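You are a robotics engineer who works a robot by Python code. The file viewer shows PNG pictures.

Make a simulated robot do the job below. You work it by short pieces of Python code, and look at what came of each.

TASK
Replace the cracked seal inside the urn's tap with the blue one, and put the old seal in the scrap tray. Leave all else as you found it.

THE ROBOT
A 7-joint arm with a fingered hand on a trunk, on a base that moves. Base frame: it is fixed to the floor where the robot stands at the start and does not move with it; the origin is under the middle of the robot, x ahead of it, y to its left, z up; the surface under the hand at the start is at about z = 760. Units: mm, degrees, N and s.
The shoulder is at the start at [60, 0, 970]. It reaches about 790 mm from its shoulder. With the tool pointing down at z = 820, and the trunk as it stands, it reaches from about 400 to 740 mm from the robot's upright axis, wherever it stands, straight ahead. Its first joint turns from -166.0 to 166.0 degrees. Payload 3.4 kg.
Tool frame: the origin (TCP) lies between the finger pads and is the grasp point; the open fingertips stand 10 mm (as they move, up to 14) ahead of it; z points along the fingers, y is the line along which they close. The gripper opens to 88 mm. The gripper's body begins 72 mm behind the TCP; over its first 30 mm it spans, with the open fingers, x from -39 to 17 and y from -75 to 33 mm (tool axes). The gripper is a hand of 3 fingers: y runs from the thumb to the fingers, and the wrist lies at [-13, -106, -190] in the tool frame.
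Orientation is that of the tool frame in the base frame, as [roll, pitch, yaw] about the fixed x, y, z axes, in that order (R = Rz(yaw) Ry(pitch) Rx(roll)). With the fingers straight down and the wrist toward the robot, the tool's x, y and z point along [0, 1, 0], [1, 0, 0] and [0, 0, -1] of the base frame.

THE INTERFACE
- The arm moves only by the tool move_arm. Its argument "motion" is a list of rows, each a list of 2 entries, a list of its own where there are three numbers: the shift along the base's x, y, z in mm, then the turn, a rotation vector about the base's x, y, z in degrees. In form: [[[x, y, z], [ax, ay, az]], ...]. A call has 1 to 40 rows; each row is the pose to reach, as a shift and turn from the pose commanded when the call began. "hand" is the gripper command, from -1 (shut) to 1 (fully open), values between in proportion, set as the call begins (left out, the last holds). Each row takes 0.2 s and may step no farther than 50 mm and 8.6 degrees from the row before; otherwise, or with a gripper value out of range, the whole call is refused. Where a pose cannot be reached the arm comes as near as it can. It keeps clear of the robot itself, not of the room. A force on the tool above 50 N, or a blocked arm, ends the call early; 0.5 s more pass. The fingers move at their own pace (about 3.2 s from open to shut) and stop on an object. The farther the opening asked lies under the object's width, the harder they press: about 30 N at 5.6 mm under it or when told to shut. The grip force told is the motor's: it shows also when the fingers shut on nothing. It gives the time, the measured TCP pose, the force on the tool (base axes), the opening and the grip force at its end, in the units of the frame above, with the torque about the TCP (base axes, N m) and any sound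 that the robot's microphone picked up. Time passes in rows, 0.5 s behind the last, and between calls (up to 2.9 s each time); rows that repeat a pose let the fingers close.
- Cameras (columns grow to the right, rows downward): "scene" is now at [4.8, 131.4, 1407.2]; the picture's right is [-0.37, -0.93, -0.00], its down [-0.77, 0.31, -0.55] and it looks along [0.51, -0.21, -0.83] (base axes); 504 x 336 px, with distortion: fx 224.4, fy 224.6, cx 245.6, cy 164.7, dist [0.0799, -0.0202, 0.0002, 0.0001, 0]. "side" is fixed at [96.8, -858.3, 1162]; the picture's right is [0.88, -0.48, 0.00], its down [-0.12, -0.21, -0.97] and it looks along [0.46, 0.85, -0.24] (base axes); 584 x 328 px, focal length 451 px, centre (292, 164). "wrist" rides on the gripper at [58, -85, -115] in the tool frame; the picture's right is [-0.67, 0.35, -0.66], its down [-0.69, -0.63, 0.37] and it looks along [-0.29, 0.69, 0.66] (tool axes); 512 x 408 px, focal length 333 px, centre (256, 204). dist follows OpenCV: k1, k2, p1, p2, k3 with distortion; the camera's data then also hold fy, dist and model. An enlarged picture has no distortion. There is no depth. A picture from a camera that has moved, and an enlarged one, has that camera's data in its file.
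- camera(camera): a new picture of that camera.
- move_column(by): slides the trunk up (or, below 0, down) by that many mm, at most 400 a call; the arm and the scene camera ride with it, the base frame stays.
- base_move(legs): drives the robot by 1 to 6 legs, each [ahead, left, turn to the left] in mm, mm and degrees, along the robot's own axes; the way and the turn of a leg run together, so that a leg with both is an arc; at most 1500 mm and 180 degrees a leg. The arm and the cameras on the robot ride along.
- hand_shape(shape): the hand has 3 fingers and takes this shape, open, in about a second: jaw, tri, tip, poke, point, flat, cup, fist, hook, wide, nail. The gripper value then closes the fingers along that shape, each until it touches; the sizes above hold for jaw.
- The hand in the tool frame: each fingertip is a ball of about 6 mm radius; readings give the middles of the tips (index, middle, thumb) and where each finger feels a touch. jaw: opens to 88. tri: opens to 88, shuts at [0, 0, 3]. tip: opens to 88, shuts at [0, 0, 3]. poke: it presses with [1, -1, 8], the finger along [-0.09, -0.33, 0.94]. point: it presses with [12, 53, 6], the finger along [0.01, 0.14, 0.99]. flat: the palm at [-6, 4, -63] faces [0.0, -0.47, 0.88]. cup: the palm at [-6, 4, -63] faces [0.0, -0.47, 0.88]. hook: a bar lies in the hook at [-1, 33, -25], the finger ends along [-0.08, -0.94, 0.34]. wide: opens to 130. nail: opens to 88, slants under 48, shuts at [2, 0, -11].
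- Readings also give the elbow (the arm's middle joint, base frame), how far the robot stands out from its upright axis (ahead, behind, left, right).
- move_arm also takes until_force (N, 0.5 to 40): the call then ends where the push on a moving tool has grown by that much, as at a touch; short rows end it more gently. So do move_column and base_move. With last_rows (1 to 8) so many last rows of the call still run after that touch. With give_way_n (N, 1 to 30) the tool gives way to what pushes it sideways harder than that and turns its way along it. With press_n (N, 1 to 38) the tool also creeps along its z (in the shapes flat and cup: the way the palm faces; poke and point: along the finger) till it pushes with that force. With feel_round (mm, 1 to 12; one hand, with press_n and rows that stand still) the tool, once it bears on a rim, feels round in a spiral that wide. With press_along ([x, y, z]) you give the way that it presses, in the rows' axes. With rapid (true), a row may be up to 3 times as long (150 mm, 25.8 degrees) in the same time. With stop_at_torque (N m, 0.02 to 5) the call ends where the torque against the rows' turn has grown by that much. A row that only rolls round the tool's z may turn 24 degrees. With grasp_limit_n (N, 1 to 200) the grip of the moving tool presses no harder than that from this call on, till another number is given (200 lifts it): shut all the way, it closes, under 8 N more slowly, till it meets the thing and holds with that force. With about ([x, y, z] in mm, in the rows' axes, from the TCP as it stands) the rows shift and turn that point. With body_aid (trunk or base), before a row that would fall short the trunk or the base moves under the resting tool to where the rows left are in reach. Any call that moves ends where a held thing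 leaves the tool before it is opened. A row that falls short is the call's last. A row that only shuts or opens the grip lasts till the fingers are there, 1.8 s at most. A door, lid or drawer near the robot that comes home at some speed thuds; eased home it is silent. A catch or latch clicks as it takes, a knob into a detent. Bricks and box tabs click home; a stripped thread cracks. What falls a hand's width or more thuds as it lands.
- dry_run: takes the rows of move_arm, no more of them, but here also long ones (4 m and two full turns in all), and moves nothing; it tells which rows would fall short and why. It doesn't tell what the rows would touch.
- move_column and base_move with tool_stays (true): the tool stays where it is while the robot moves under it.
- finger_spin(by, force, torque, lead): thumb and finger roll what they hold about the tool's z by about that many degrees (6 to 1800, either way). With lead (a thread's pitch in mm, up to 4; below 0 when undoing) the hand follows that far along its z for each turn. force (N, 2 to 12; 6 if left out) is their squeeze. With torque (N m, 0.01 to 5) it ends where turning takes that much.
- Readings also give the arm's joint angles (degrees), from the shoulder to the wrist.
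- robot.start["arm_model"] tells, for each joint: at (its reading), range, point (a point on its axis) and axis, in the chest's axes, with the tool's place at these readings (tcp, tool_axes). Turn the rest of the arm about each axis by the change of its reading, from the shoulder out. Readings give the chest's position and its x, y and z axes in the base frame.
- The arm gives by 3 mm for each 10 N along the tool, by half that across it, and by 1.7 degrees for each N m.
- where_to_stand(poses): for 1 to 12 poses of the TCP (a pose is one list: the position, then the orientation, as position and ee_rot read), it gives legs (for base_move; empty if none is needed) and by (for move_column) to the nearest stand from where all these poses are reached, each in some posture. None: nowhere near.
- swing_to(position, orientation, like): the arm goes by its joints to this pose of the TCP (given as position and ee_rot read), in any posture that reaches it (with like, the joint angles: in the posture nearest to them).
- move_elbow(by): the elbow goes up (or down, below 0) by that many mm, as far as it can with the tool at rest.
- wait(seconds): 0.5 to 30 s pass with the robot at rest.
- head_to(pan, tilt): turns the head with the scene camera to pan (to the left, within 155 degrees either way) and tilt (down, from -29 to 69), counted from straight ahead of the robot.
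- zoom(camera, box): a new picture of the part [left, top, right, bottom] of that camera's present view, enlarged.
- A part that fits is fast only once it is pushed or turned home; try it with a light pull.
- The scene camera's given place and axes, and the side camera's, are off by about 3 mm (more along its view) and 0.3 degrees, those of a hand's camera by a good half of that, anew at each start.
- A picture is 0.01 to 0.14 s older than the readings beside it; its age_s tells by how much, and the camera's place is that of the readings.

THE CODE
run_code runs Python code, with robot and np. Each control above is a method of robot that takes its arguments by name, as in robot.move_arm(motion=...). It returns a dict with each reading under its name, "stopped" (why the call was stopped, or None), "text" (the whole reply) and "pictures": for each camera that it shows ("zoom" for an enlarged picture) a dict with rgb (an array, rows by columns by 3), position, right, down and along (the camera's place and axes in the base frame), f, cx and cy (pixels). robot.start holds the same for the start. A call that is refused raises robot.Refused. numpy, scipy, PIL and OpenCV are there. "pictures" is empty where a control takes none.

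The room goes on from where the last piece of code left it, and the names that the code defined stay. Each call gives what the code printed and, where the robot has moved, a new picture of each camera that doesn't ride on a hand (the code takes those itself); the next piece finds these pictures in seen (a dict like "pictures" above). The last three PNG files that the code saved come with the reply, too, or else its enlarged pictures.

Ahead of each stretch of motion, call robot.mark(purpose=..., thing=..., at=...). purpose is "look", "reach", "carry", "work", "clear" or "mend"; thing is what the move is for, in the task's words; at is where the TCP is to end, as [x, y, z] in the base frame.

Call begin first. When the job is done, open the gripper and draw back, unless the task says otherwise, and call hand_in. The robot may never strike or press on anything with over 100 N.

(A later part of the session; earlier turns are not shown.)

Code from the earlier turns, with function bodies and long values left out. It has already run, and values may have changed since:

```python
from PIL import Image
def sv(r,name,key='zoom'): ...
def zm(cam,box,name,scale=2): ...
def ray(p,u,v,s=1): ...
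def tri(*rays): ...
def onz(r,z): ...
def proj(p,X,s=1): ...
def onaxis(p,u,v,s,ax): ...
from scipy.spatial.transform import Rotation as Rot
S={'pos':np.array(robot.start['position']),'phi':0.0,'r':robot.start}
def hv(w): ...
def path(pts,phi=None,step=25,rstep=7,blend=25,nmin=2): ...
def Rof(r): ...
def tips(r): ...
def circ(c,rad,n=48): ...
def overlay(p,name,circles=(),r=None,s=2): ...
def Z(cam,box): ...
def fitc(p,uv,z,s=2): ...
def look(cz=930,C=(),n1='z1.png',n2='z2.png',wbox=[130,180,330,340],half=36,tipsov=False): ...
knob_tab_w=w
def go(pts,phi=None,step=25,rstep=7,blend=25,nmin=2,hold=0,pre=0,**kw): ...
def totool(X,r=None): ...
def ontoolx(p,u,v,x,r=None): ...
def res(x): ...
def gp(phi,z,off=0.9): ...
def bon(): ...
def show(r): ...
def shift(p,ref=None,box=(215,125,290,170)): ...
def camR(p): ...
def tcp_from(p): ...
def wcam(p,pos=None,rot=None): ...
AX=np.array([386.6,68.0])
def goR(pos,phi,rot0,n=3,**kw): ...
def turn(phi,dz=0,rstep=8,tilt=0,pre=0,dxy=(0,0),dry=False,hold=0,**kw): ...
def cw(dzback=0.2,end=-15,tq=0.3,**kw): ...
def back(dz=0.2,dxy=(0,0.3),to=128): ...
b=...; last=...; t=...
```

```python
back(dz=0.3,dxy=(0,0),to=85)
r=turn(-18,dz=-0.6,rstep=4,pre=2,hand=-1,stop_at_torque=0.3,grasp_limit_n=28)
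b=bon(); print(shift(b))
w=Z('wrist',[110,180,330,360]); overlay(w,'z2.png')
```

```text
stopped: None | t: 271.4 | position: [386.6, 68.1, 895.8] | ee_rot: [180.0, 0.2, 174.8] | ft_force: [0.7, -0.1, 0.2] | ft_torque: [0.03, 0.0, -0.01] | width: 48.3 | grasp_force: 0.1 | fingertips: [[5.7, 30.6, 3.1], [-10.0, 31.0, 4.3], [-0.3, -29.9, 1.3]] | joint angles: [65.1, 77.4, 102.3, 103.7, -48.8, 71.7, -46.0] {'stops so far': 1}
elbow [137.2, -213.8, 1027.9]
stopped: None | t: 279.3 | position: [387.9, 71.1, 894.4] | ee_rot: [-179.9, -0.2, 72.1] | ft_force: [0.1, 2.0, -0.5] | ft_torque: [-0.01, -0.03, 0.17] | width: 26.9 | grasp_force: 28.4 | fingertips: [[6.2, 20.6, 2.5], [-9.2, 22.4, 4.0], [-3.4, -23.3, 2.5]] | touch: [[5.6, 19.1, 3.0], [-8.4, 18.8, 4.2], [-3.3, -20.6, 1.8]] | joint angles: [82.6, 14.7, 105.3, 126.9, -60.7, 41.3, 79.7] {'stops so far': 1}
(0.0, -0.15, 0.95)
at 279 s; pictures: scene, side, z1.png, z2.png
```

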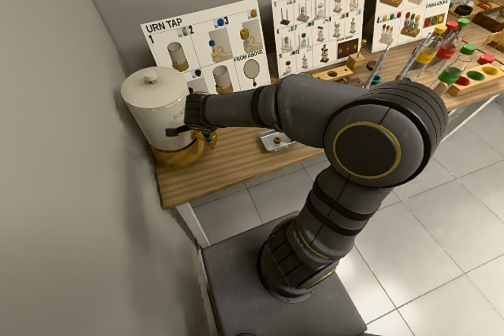

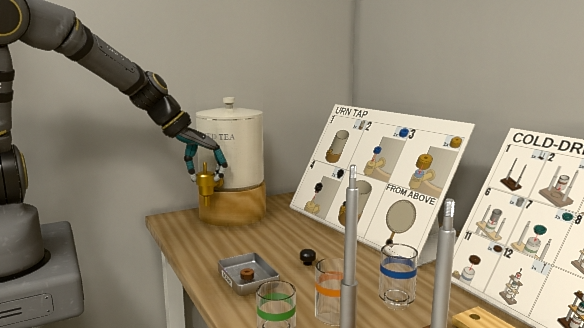

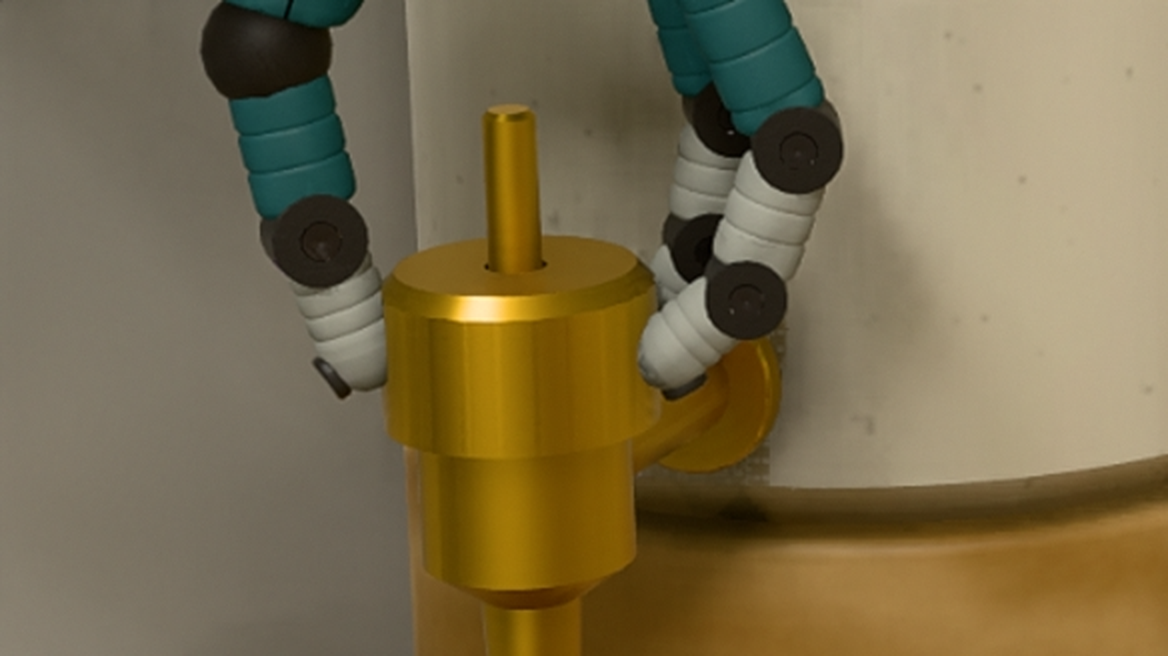

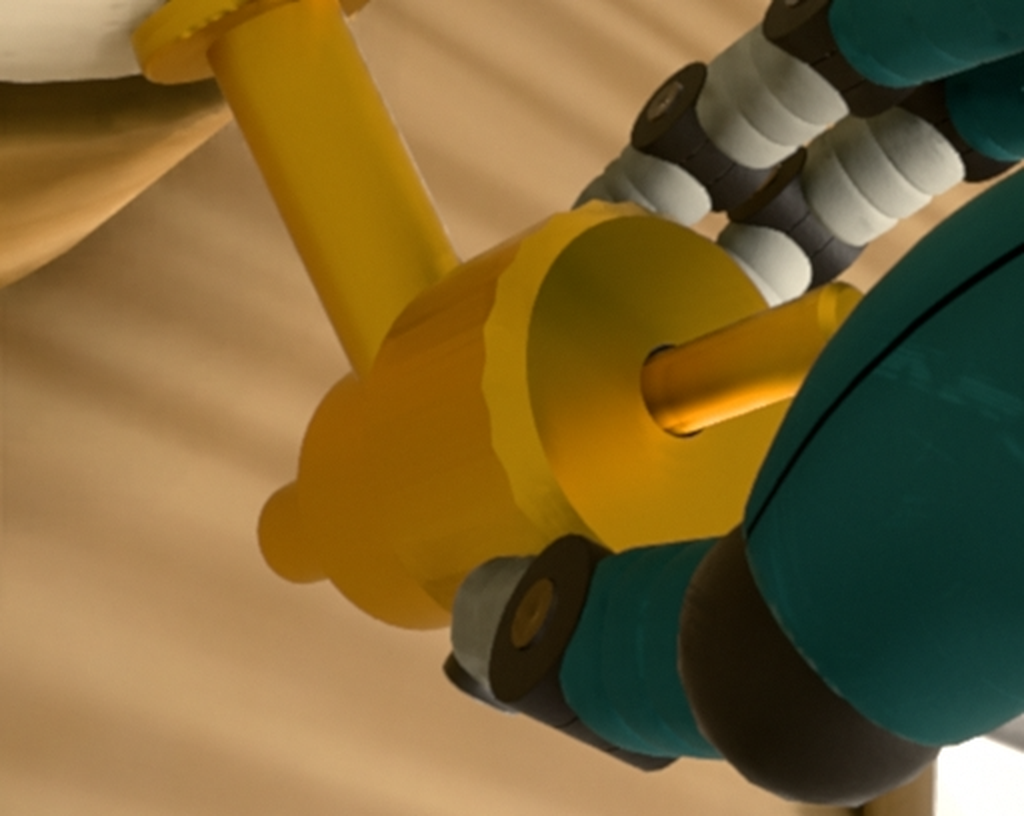

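```python
r=turn(-27,dz=0,rstep=2.5,stop_at_torque=0.12,hold=2)
b=bon(); print(shift(b))
w=Z('wrist',[110,180,330,360]); overlay(w,'z2.png')
```

```text
stopped: stopped in row 5: the torque grew by the amount asked; the commanded pose is now the measured one | t: 280.9 | position: [388.0, 70.7, 894.4] | ee_rot: [179.9, 0.0, 66.1] | ft_force: [-2.1, 0.5, -0.2] | ft_torque: [0.03, 0.03, 0.28] | width: 26.0 | grasp_force: 28.3 | fingertips: [[6.2, 20.6, 2.5], [-10.7, 21.8, 2.6], [-2.2, -22.3, 1.6]] | touch: [[6.5, 18.4, 3.0], [-9.5, 18.5, 2.4], [-2.0, -20.0, 2.3]] | joint angles: [80.0, 10.0, 103.0, 125.6, -57.1, 42.8, 84.0] {'stops so far': 1, 'stopped in row 5': 'the torque grew by the amount asked; the commanded pose is now the measured one'}
(-0.07, -0.15, 0.95)
at 281 s; pictures: scene, side, z1.png, z2.png
```

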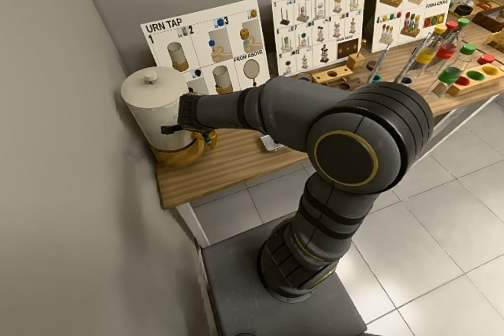

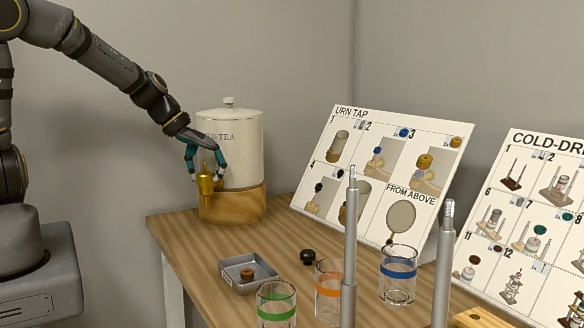

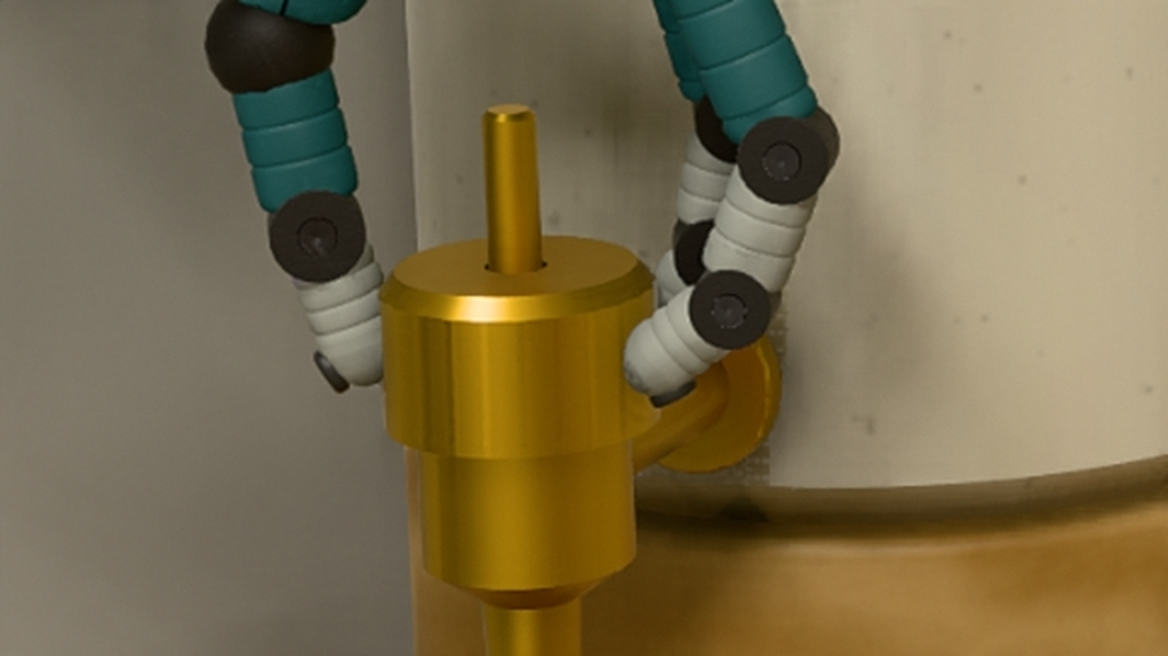

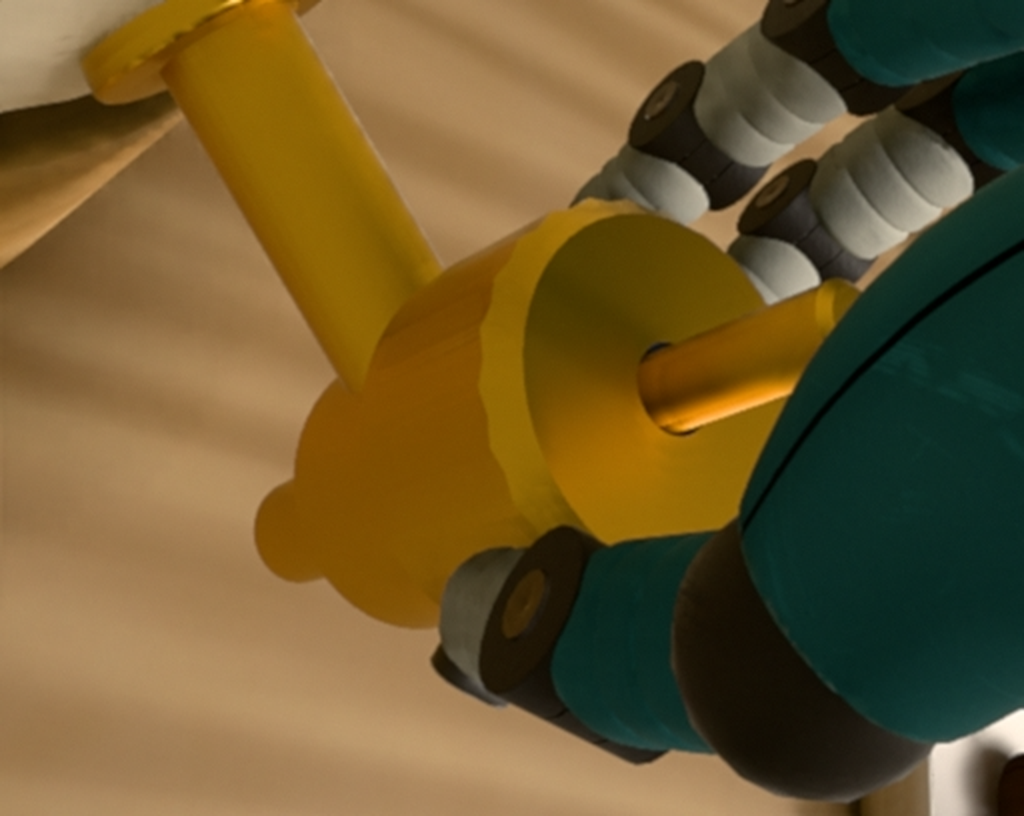

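```python
S['pos']=np.array([387.5,69.6,894.4]); S['phi']=-23.9
robot.mark(purpose='clear',thing="brass bonnet of the urn's tap",at=[387.5,69.6,960])
r=go([S['pos']],nmin=1,hand=hv(50))
robot.mark(purpose='reach',thing="knob of the urn's tap",at=[510,-165,781.5])
pts=[[387.5,69.6,962],[440,-30,962],[510,-165,880],[510,-165,808]]
t=robot.dry_run(motion=path(pts,-20,38,7,45))['text']; print(t); assert 'every row' in t
r=go(pts,phi=-20,step=38,blend=45)
s,w=look(790)
```

```text
stopped: None | t: 282.2 | position: [388.1, 70.8, 894.2] | ee_rot: [179.9, -0.1, 65.7] | ft_force: [0.1, 0.2, 0.1] | mean force: [-0.6, 0.2, 0.09] | ft_torque: [0.0, 0.0, 0.01] | width: 49.9 | grasp_force: 0.0 | fingertips: [[5.0, 31.8, 3.3], [-10.4, 31.1, 4.7], [0.0, -33.1, 1.7]] | joint angles: [79.9, 9.9, 103.0, 125.6, -57.1, 42.9, 84.2] {'stops so far': 1}
every row is in reach
fingertips at the last pose, as now bent (base frame): [[542.0, -172.0, 805.0], [536.0, -185.0, 804.0], [480.0, -154.0, 806.0]]
stopped: None | t: 285.8 | position: [511.0, -163.8, 808.8] | ee_rot: [-179.8, 0.0, 69.4] | ft_force: [-0.3, -0.1, 1.2] | ft_torque: [-0.02, 0.0, -0.01] | width: 49.6 | grasp_force: 0.1 | fingertips: [[4.5, 31.1, 3.2], [-10.4, 31.1, 4.7], [0.3, -31.8, 1.9]] | joint angles: [63.6, 50.6, 60.9, 96.8, -82.8, 36.1, 55.8] {'stops so far': 1}
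at 286 s; pictures: scene, side, z1.png, z2.png
```

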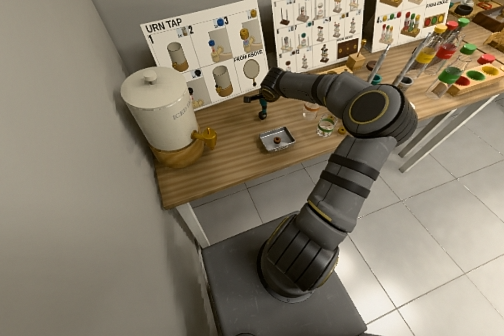

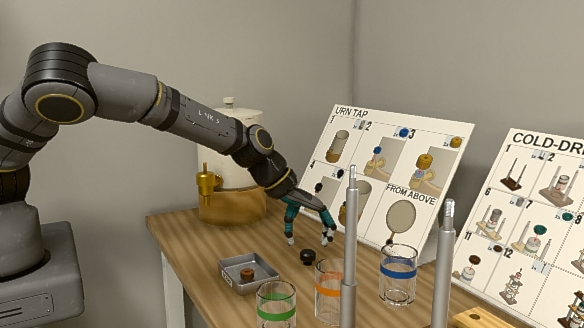

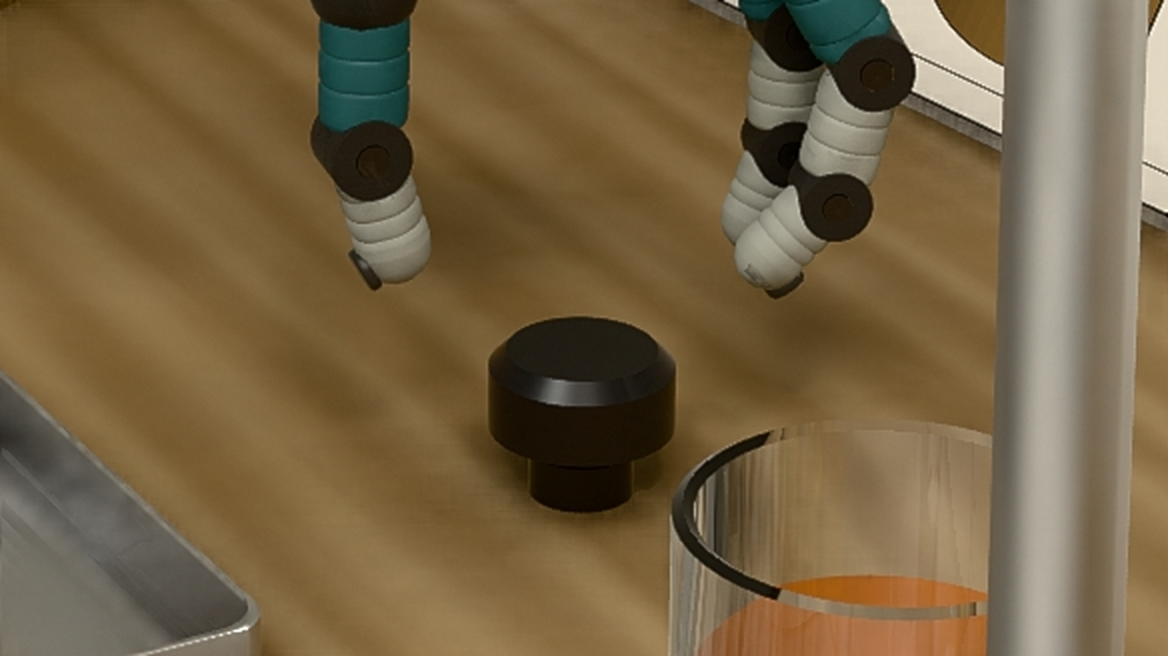

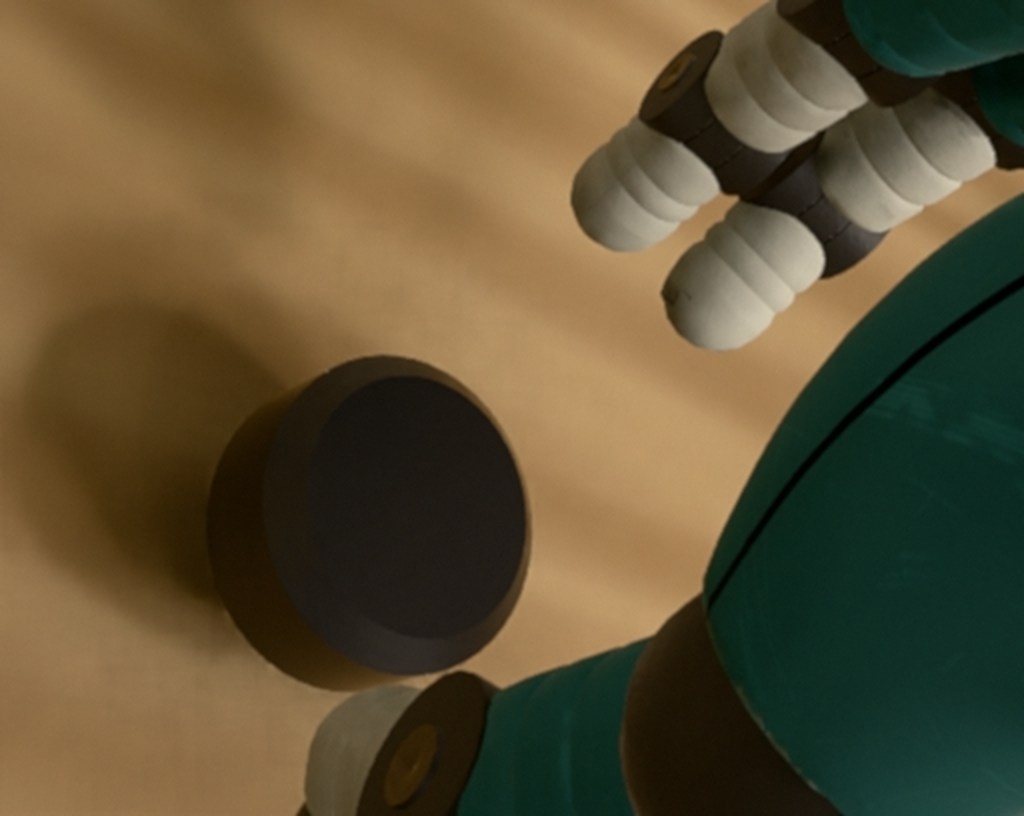

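```python
S['pos']=S['pos']+[0.6,1.1,0.1]
wc=wcam(w,None,[-179.8,0,69.4])
K=fitc(wc,[(402,376),(526,520),(432,638),(309,490)],788); print(K,onz(ray(s,583,348,2),788))
print('earlier in-hand',fitc(wcam(knob_tab_w,[0,0,781.3],[179.9,0,70]),[(582,289),(714,460),(487,405),(520,520)],788))
P=np.array([K[0][0]+0.5,K[0][1]+1.0,782]); assert np.linalg.norm(P[:2]-S['pos'][:2])<4
r=go([P],step=13,hand=hv(42))
r=go([S['pos']],nmin=1,hold=3,hand=-1,grasp_limit_n=25)
s,w=look(785,n1='z1.png',n2='z2.png')
```

```text
(array([ 509.09, -162.44]), np.float64(12.52), array([ 0.04, -0.03,  0.04, -0.04])) [ 509.   -166.61  788.  ]
earlier in-hand (array([-0.94,  0.87]), np.float64(12.78), array([ 0.07, -0.04, -0.13,  0.1 ]))
stopped: None | t: 287.0 | position: [510.2, -162.1, 782.6] | ee_rot: [-179.8, 0.0, 69.4] | ft_force: [0.6, -0.1, 0.0] | ft_torque: [-0.03, -0.01, 0.01] | width: 41.0 | grasp_force: 0.0 | fingertips: [[5.3, 27.1, 4.3], [-8.4, 26.7, 3.9], [0.7, -27.1, 2.9]] | joint angles: [61.2, 52.1, 56.8, 97.6, -87.6, 33.4, 60.9] {'stops so far': 1}
stopped: None | t: 288.8 | position: [510.2, -162.2, 782.5] | ee_rot: [-179.8, 0.0, 69.7] | ft_force: [0.0, 0.0, 0.4] | mean force: [0.1, -0.14, -0.1] | ft_torque: [0.02, -0.02, 0.0] | width: 22.2 | grasp_force: 17.3 | fingertips: [[4.8, 17.4, 2.7], [-10.2, 18.3, 3.4], [0.3, -19.1, 2.4]] | touch: [[3.8, 15.3, 2.8], [-9.7, 15.7, 3.2], [-0.3, -15.3, 2.7]] | joint angles: [61.2, 52.1, 56.8, 97.6, -87.6, 33.3, 60.9] {'stops so far': 1}
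at 289 s; pictures: scene, side, z1.png, z2.png
```

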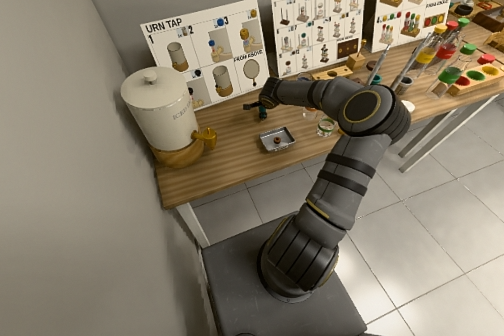

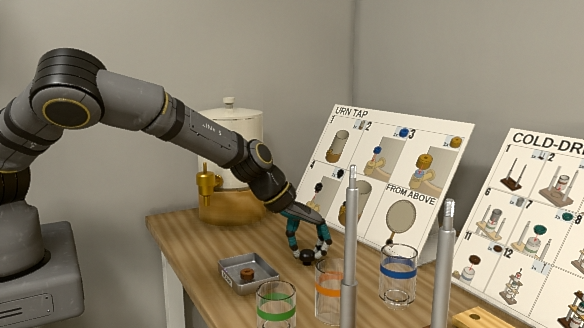

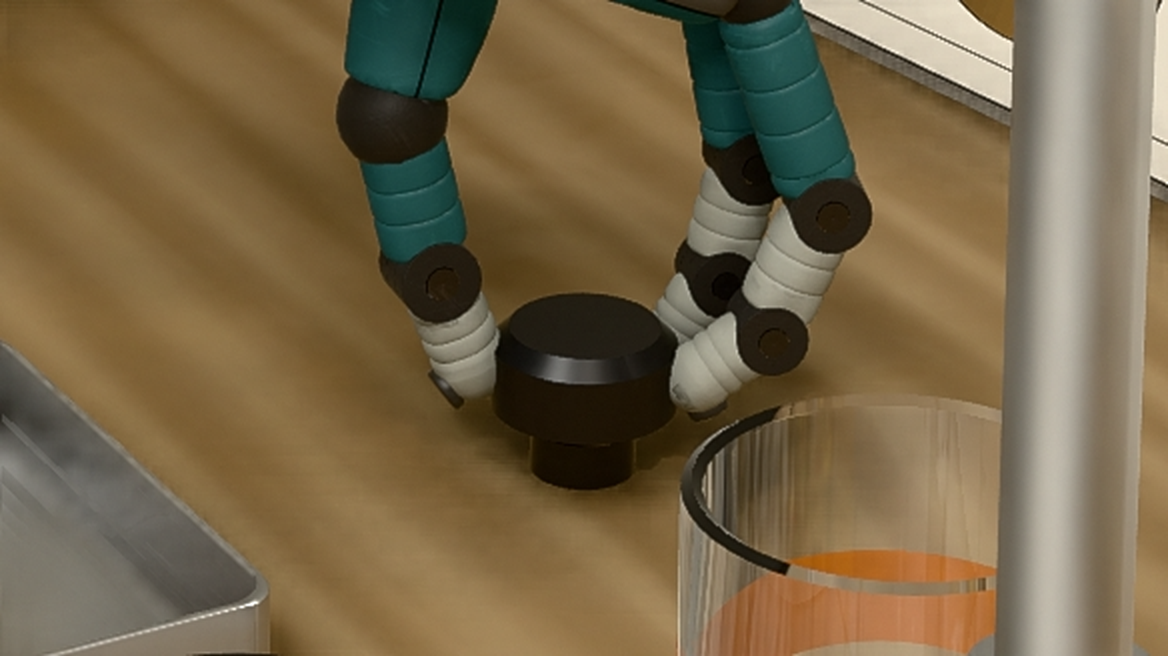

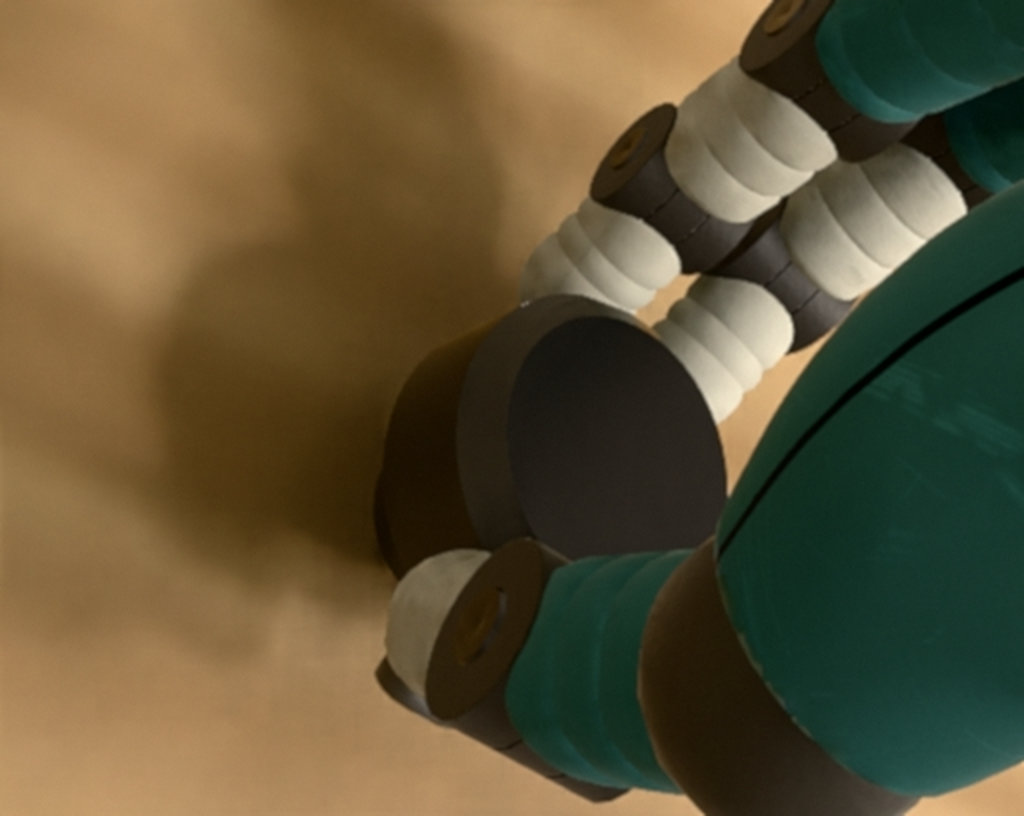

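```python
robot.mark(purpose='carry',thing="knob of the urn's tap",at=[388,71,934])
pts=[S['pos']+[0,0,100],[440,-30,972],[388,70.5,972],[388,70.5,956]]
t=robot.dry_run(motion=path(pts,-20,36,7,45))['text']; print(t); assert 'every row' in t
r=go(pts,step=36,blend=45)
s,w=look(938,half=24)
c=zm('scene',[180,108,240,148],'z3.png')
```

```text
every row is in reach
fingertips at the last pose, as now bent (base frame): [[407.0, 68.0, 953.0], [402.0, 53.0, 953.0], [370.0, 76.0, 954.0]]
stopped: None | t: 292.9 | position: [387.2, 69.1, 956.7] | ee_rot: [-179.8, 0.1, 69.7] | ft_force: [-0.8, 0.2, -0.6] | ft_torque: [-0.02, -0.01, -0.01] | width: 22.1 | grasp_force: 17.8 | fingertips: [[6.7, 16.4, 3.6], [-8.3, 18.6, 2.8], [-1.2, -19.7, 1.6]] | touch: [[3.5, 15.0, 2.7], [-7.8, 15.1, 2.7], [-2.1, -15.0, 1.8]] | joint angles: [89.5, 19.8, 117.3, 119.3, -56.0, 54.8, 73.7] {'stops so far': 1}
z3.png (332, 504, 3) {'position': array([ -55.2,  132.4, 1404.3]), 'right': array([-0.37, -0.93,  0.  ]), 'down': array([-0.77,  0.31, -0.55]), 'along': array([ 0.51, -0.21, -0.83]), 'f': 1867.8, 'cx': 546.4, 'cy': 469.3, 'age_s': 0.072}
at 293 s; pictures: scene, side, z1.png, z2.png, z3.png
```

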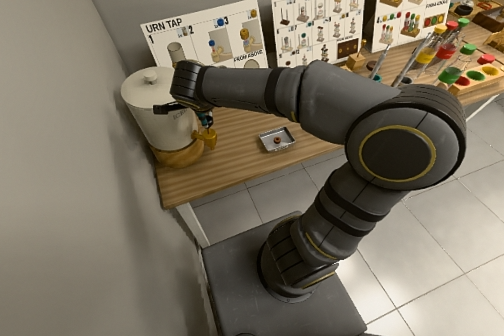

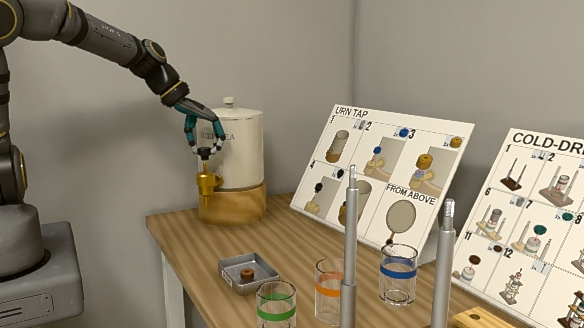

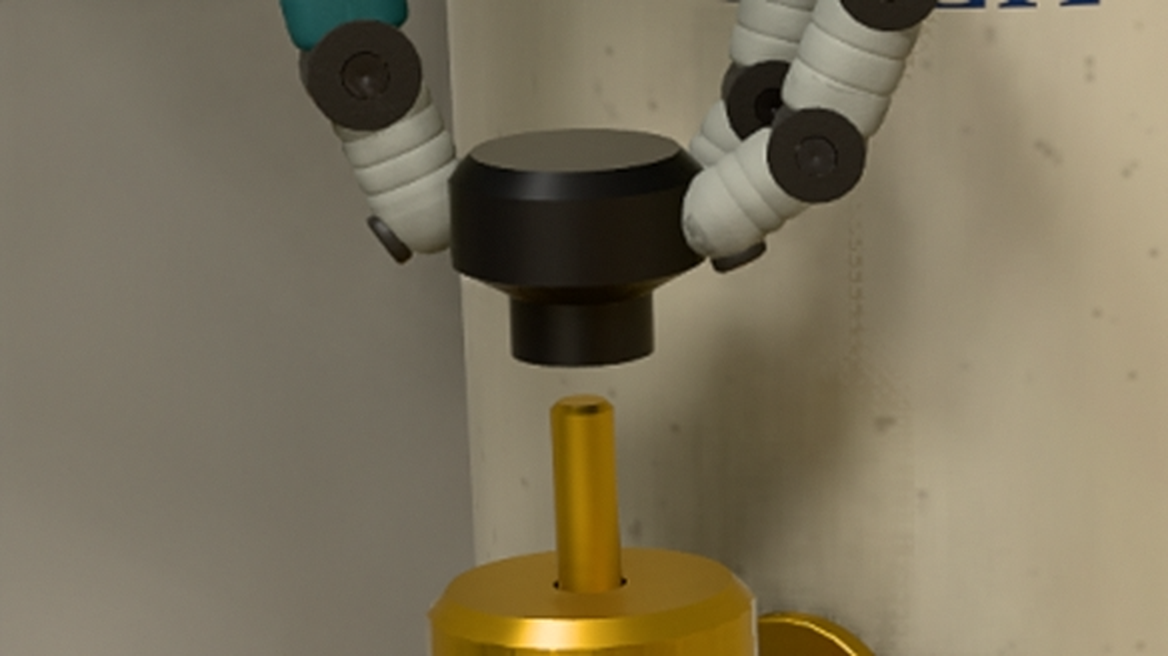

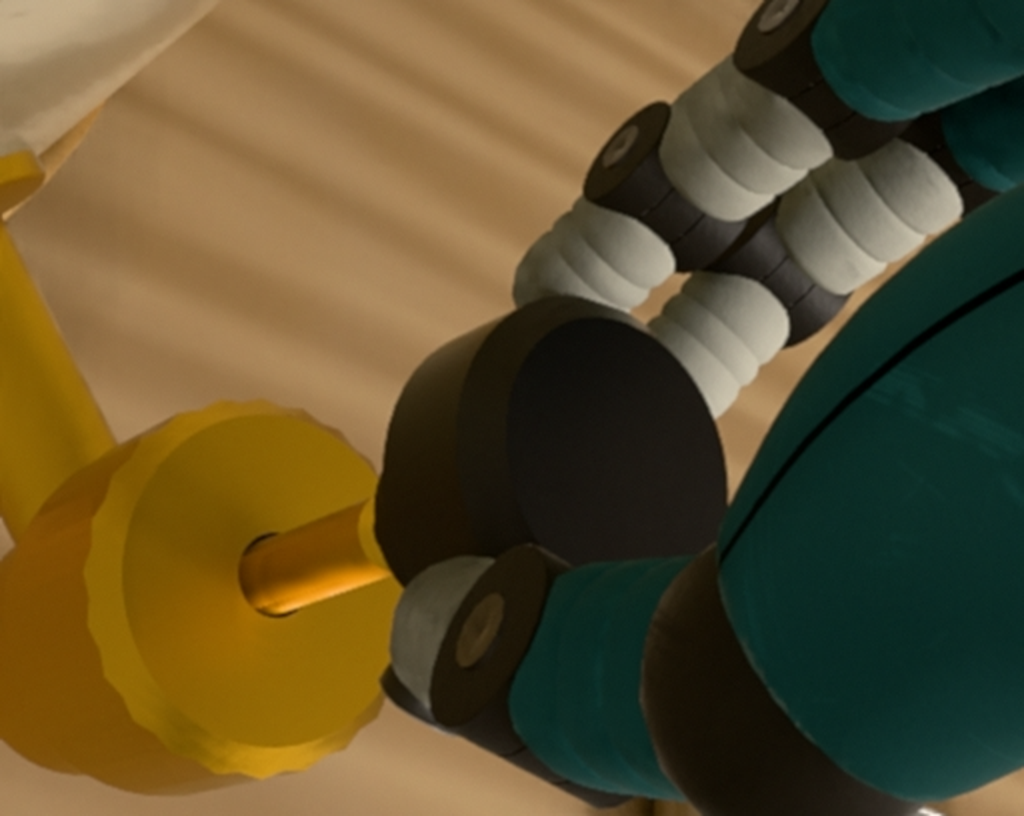

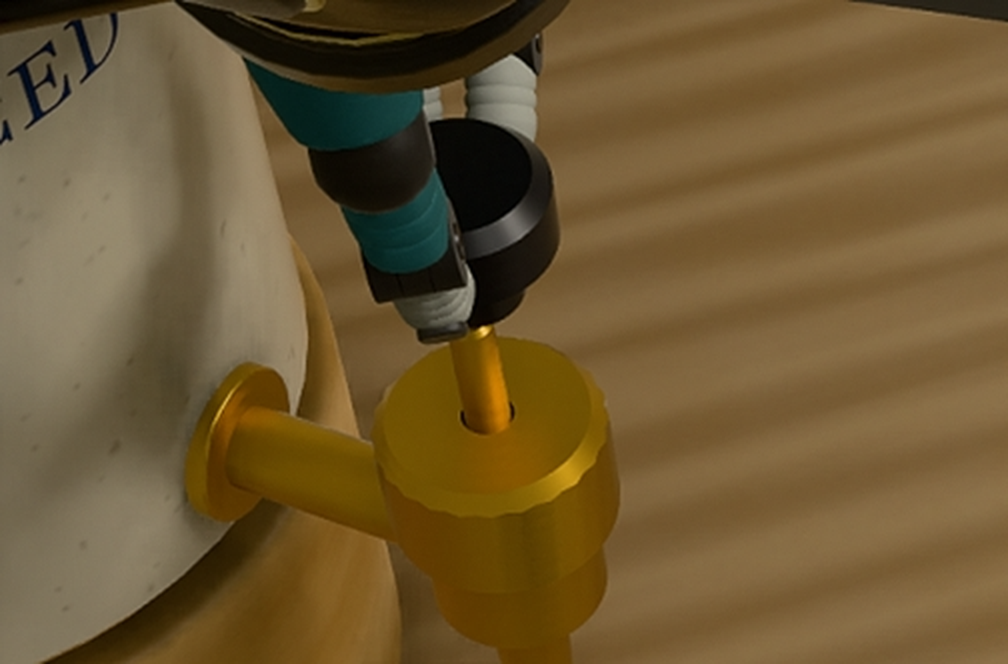

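```python
wc=wcam(w,None,[-179.8,0.1,69.7])
print('side',[np.array(onaxis(s,u,v,2,AX)) for u,v in[(575,150),(512,356),(653,351),(582,401),(590,583)]])
print('scene',[np.array(onaxis(c,u,v,2,AX)) for u,v in[(553,182),(560,228),(524,290),(449,343),(497,338),(465,412),(510,405)]])
zt=onaxis(s,575,150,2,AX)[1]
print('wrist',fitc(wc,[(598,318),(727,490),(507,425),(530,520),(680,365)],zt),fitc(wc,[(122,570),(258,413),(272,746),(160,470),(170,695)],onaxis(s,590,583,2,AX)[1]))
```

```text
side [array([  0.2, 961.4]), array([ -8.86, 935.07]), array([  8.75, 934.9 ]), array([ -0.42, 928.79]), array([ -0.51, 904.79])]
scene [array([ 17.72, 964.52]), array([ 17.61, 953.99]), array([  9.97, 941.18]), array([ -4.04, 931.78]), array([  4.04, 930.95]), array([ -3.79, 914.23]), array([  4.04, 913.97])]
wrist (array([386.25,  68.27]), np.float64(12.44), array([ 0.07,  0.12,  0.11, -0.13, -0.18])) (array([386.16,  69.51]), np.float64(17.73), array([ 0.26,  0.1 ,  0.  , -0.27, -0.09]))
at 293 s; pictures: none, as the robot has not moved
```

```python
robot.mark(purpose='work',thing="knob of the urn's tap",at=[388,71.8,932])
P=S['pos']+[0,1.3,0]
r=go([P+[0,0,-3],P+[0,0,-29]],step=3,blend=1,until_force=17)
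if r['stopped']: S['pos'][:2]=P[:2]
s,w=look(925,half=24)
p=Z('side',[170,150,250,210]); overlay(p,'z3.png')
```

```text
stopped: None | t: 296.1 | position: [388.1, 71.8, 932.3] | ee_rot: [179.8, -0.2, 69.5] | ft_force: [1.4, 0.8, 10.2] | ft_torque: [-0.02, 0.04, -0.07] | width: 22.1 | grasp_force: 25.0 | fingertips: [[6.7, 16.4, 3.6], [-10.6, 17.0, 2.3], [0.6, -18.8, 2.4]] | touch: [[5.2, 13.9, 2.8], [-8.6, 15.4, 3.4], [-0.3, -15.1, 1.7]] | joint angles: [88.4, 17.0, 114.2, 122.4, -57.1, 49.6, 76.8] | heard: snap {'stops so far': 1}
at 296 s; pictures: scene, side, z1.png, z2.png, z3.png
```

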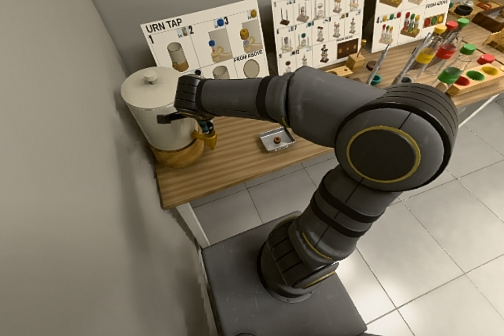

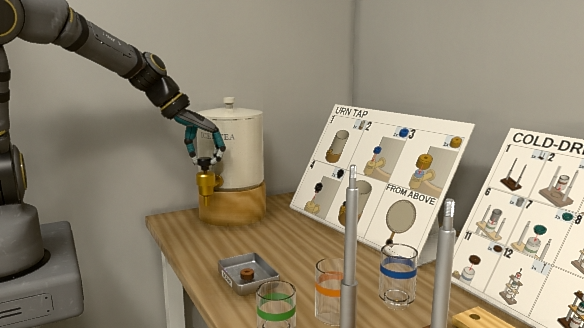

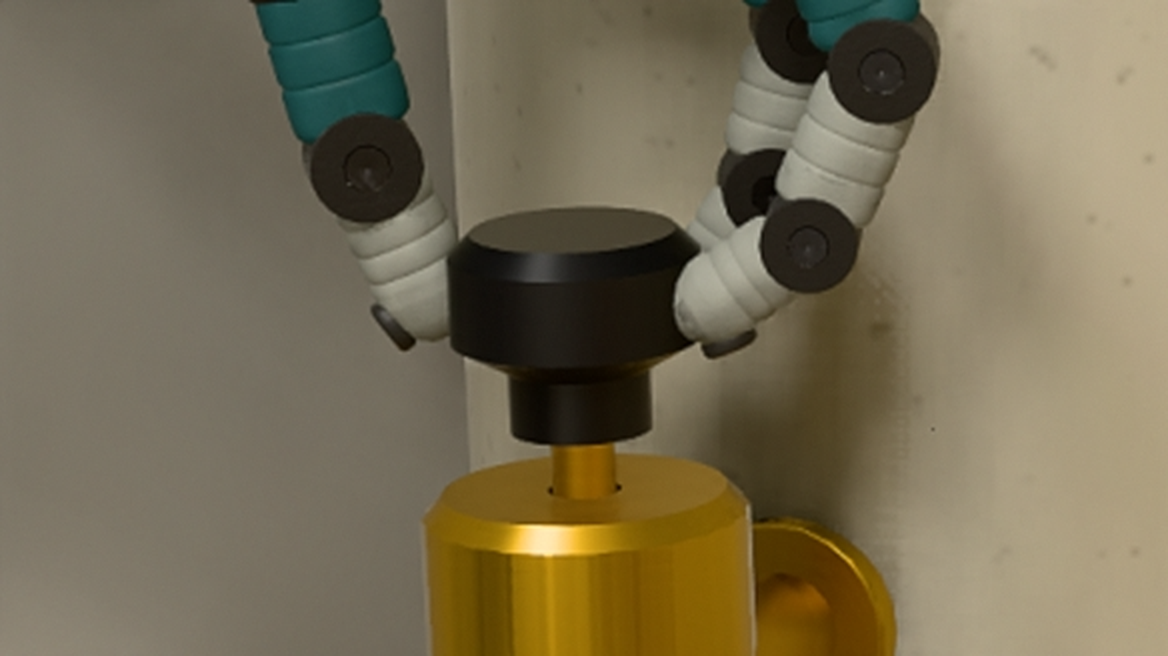

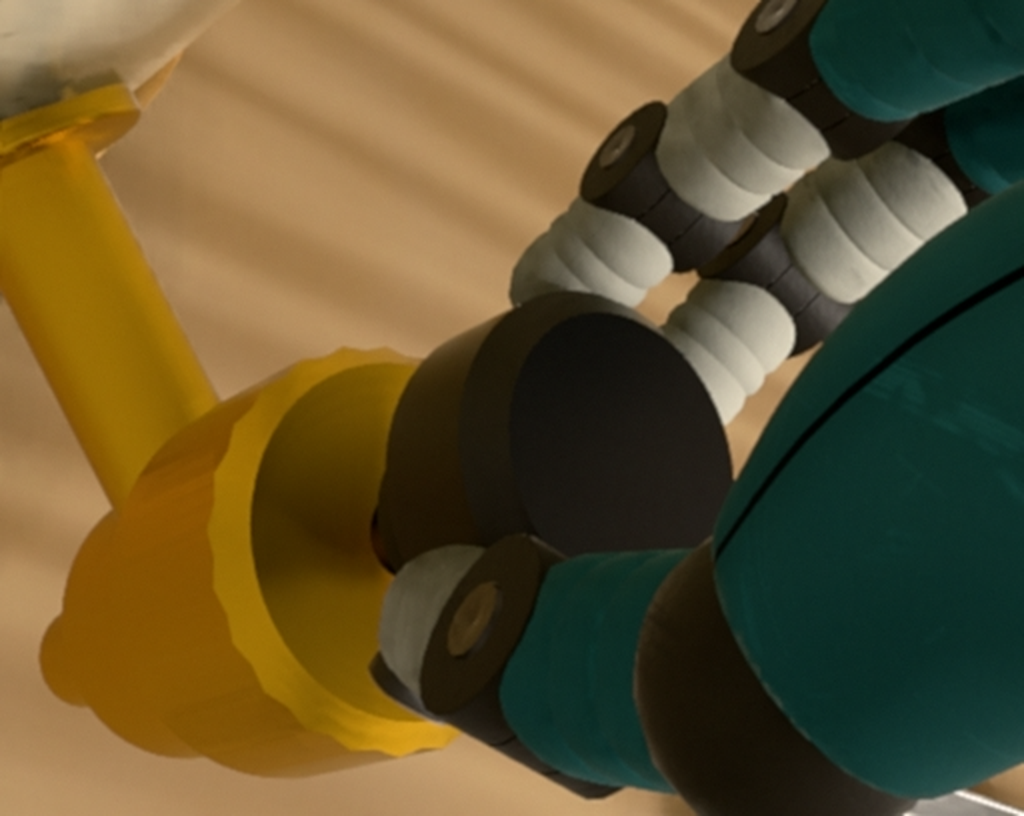

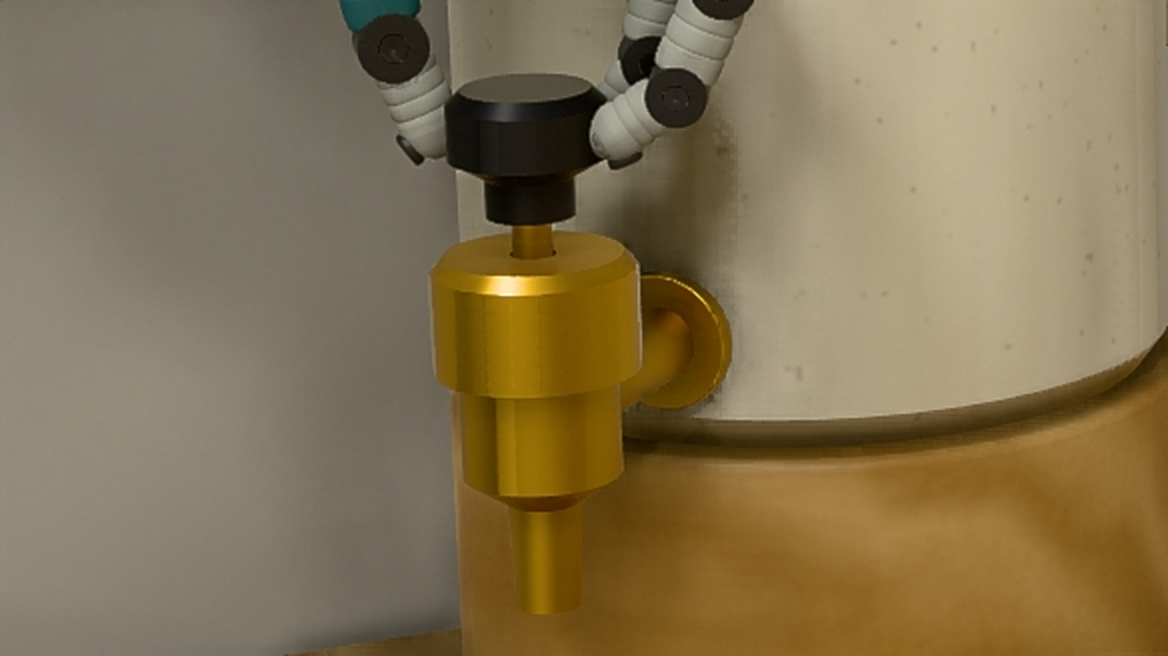

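```python
r=go([S['pos']+[0,0,7.6]],step=3,hold=2)
p=Z('side',[170,150,250,210]); overlay(p,'z3.png')
```

```text
stopped: None | t: 297.4 | position: [386.9, 70.9, 934.0] | ee_rot: [-179.9, 0.0, 69.4] | ft_force: [0.7, -1.4, -4.3] | mean force: [1.92, -0.47, -3.2] | ft_torque: [-0.02, -0.01, -0.02] | width: 21.5 | grasp_force: 24.3 | fingertips: [[6.7, 16.4, 3.6], [-10.6, 17.0, 2.3], [0.6, -18.8, 2.4]] | touch: [[4.9, 14.2, 2.9], [-9.3, 14.8, 2.4], [0.1, -15.6, 2.0]] | joint angles: [88.5, 17.5, 114.7, 122.2, -57.0, 50.4, 76.6] {'stops so far': 1}
at 297 s; pictures: scene, side, z3.png
```

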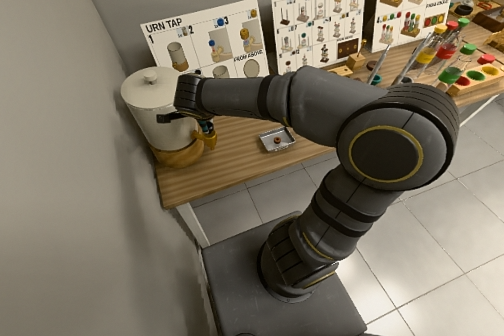

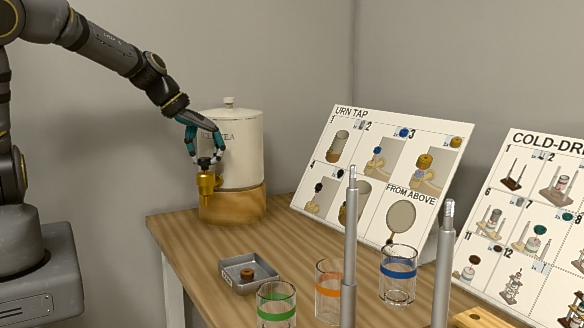

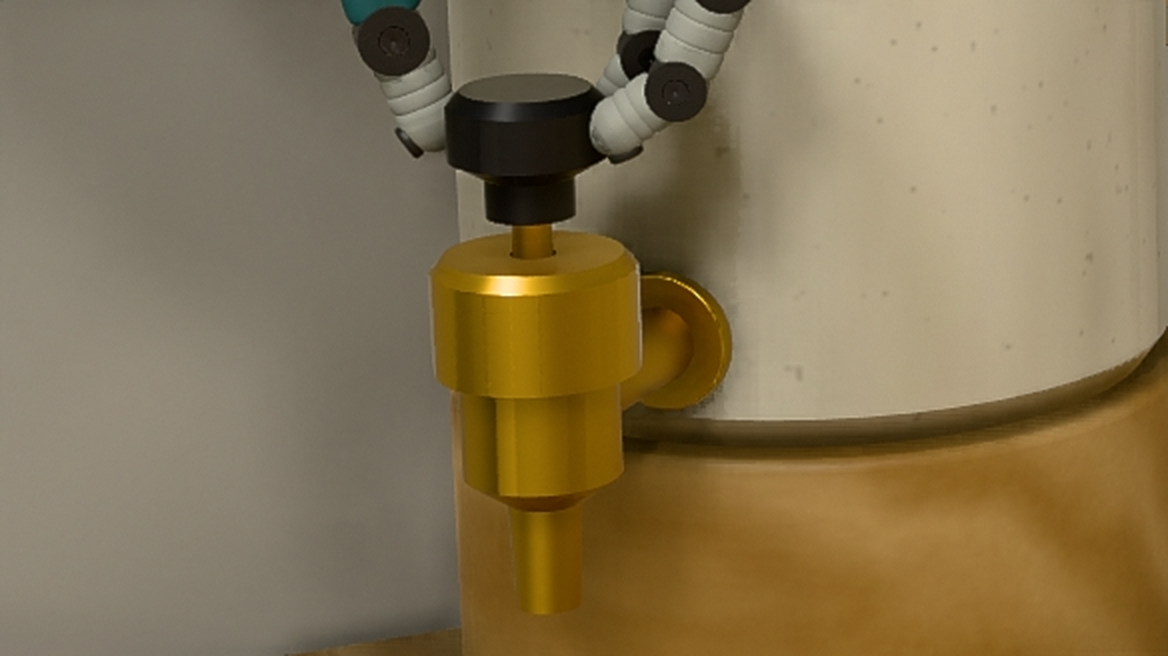

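```python
robot.mark(purpose='clear',thing="knob of the urn's tap",at=[420,-90,1050])
r=go([S['pos']+[0,0,-1.2]],nmin=1,hold=1,hand=hv(50))
pts=[S['pos']+[0,0,75],[420,-90,1050]]
t=robot.dry_run(motion=path(pts,-20,36,7,40))['text']; print(t); assert 'every row' in t
r=go(pts,step=36,blend=40,hand=1)
p=Z('side',[170,150,250,210]); overlay(p,'z1.png')
p2=Z('side',[140,85,440,328]); overlay(p2,'z2.png')
a=robot.start['pictures']['side']['rgb'].astype(float); b_=robot.camera(camera='side')['pictures']['side']['rgb'].astype(float)
Image.fromarray(np.clip(np.abs(a-b_*a.mean()/b_.mean())*3,0,255).astype('uint8')).resize((1168,656)).save('z3.png')
```

```text
stopped: None | t: 298.4 | position: [386.6, 71.1, 934.2] | ee_rot: [-180.0, 0.0, 69.5] | ft_force: [0.4, 0.7, -0.2] | ft_torque: [0.0, -0.02, -0.08] | width: 35.4 | grasp_force: 0.0 | fingertips: [[6.6, 23.6, 3.8], [-9.1, 25.8, 4.9], [1.3, -25.5, 3.9]] | joint angles: [88.4, 17.5, 114.6, 122.3, -57.1, 50.3, 76.6] {'stops so far': 1}
every row is in reach
fingertips at the last pose, as now bent (base frame): [[448.0, -95.0, 1046.0], [445.0, -110.0, 1047.0], [393.0, -80.0, 1047.0]]
stopped: None | t: 301.0 | position: [419.7, -92.4, 1050.2] | ee_rot: [-179.9, 0.0, 69.5] | ft_force: [0.0, 0.1, -0.7] | ft_torque: [-0.01, 0.01, 0.01] | width: 86.6 | grasp_force: 0.0 | fingertips: [[6.0, 49.0, 1.6], [-9.4, 50.1, 4.4], [-0.2, -50.4, 0.7]] | joint angles: [94.3, 37.0, 112.1, 99.2, -58.5, 67.4, 43.3] {'stops so far': 1}
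at 301 s; pictures: scene, side, z1.png, z2.png, z3.png
```

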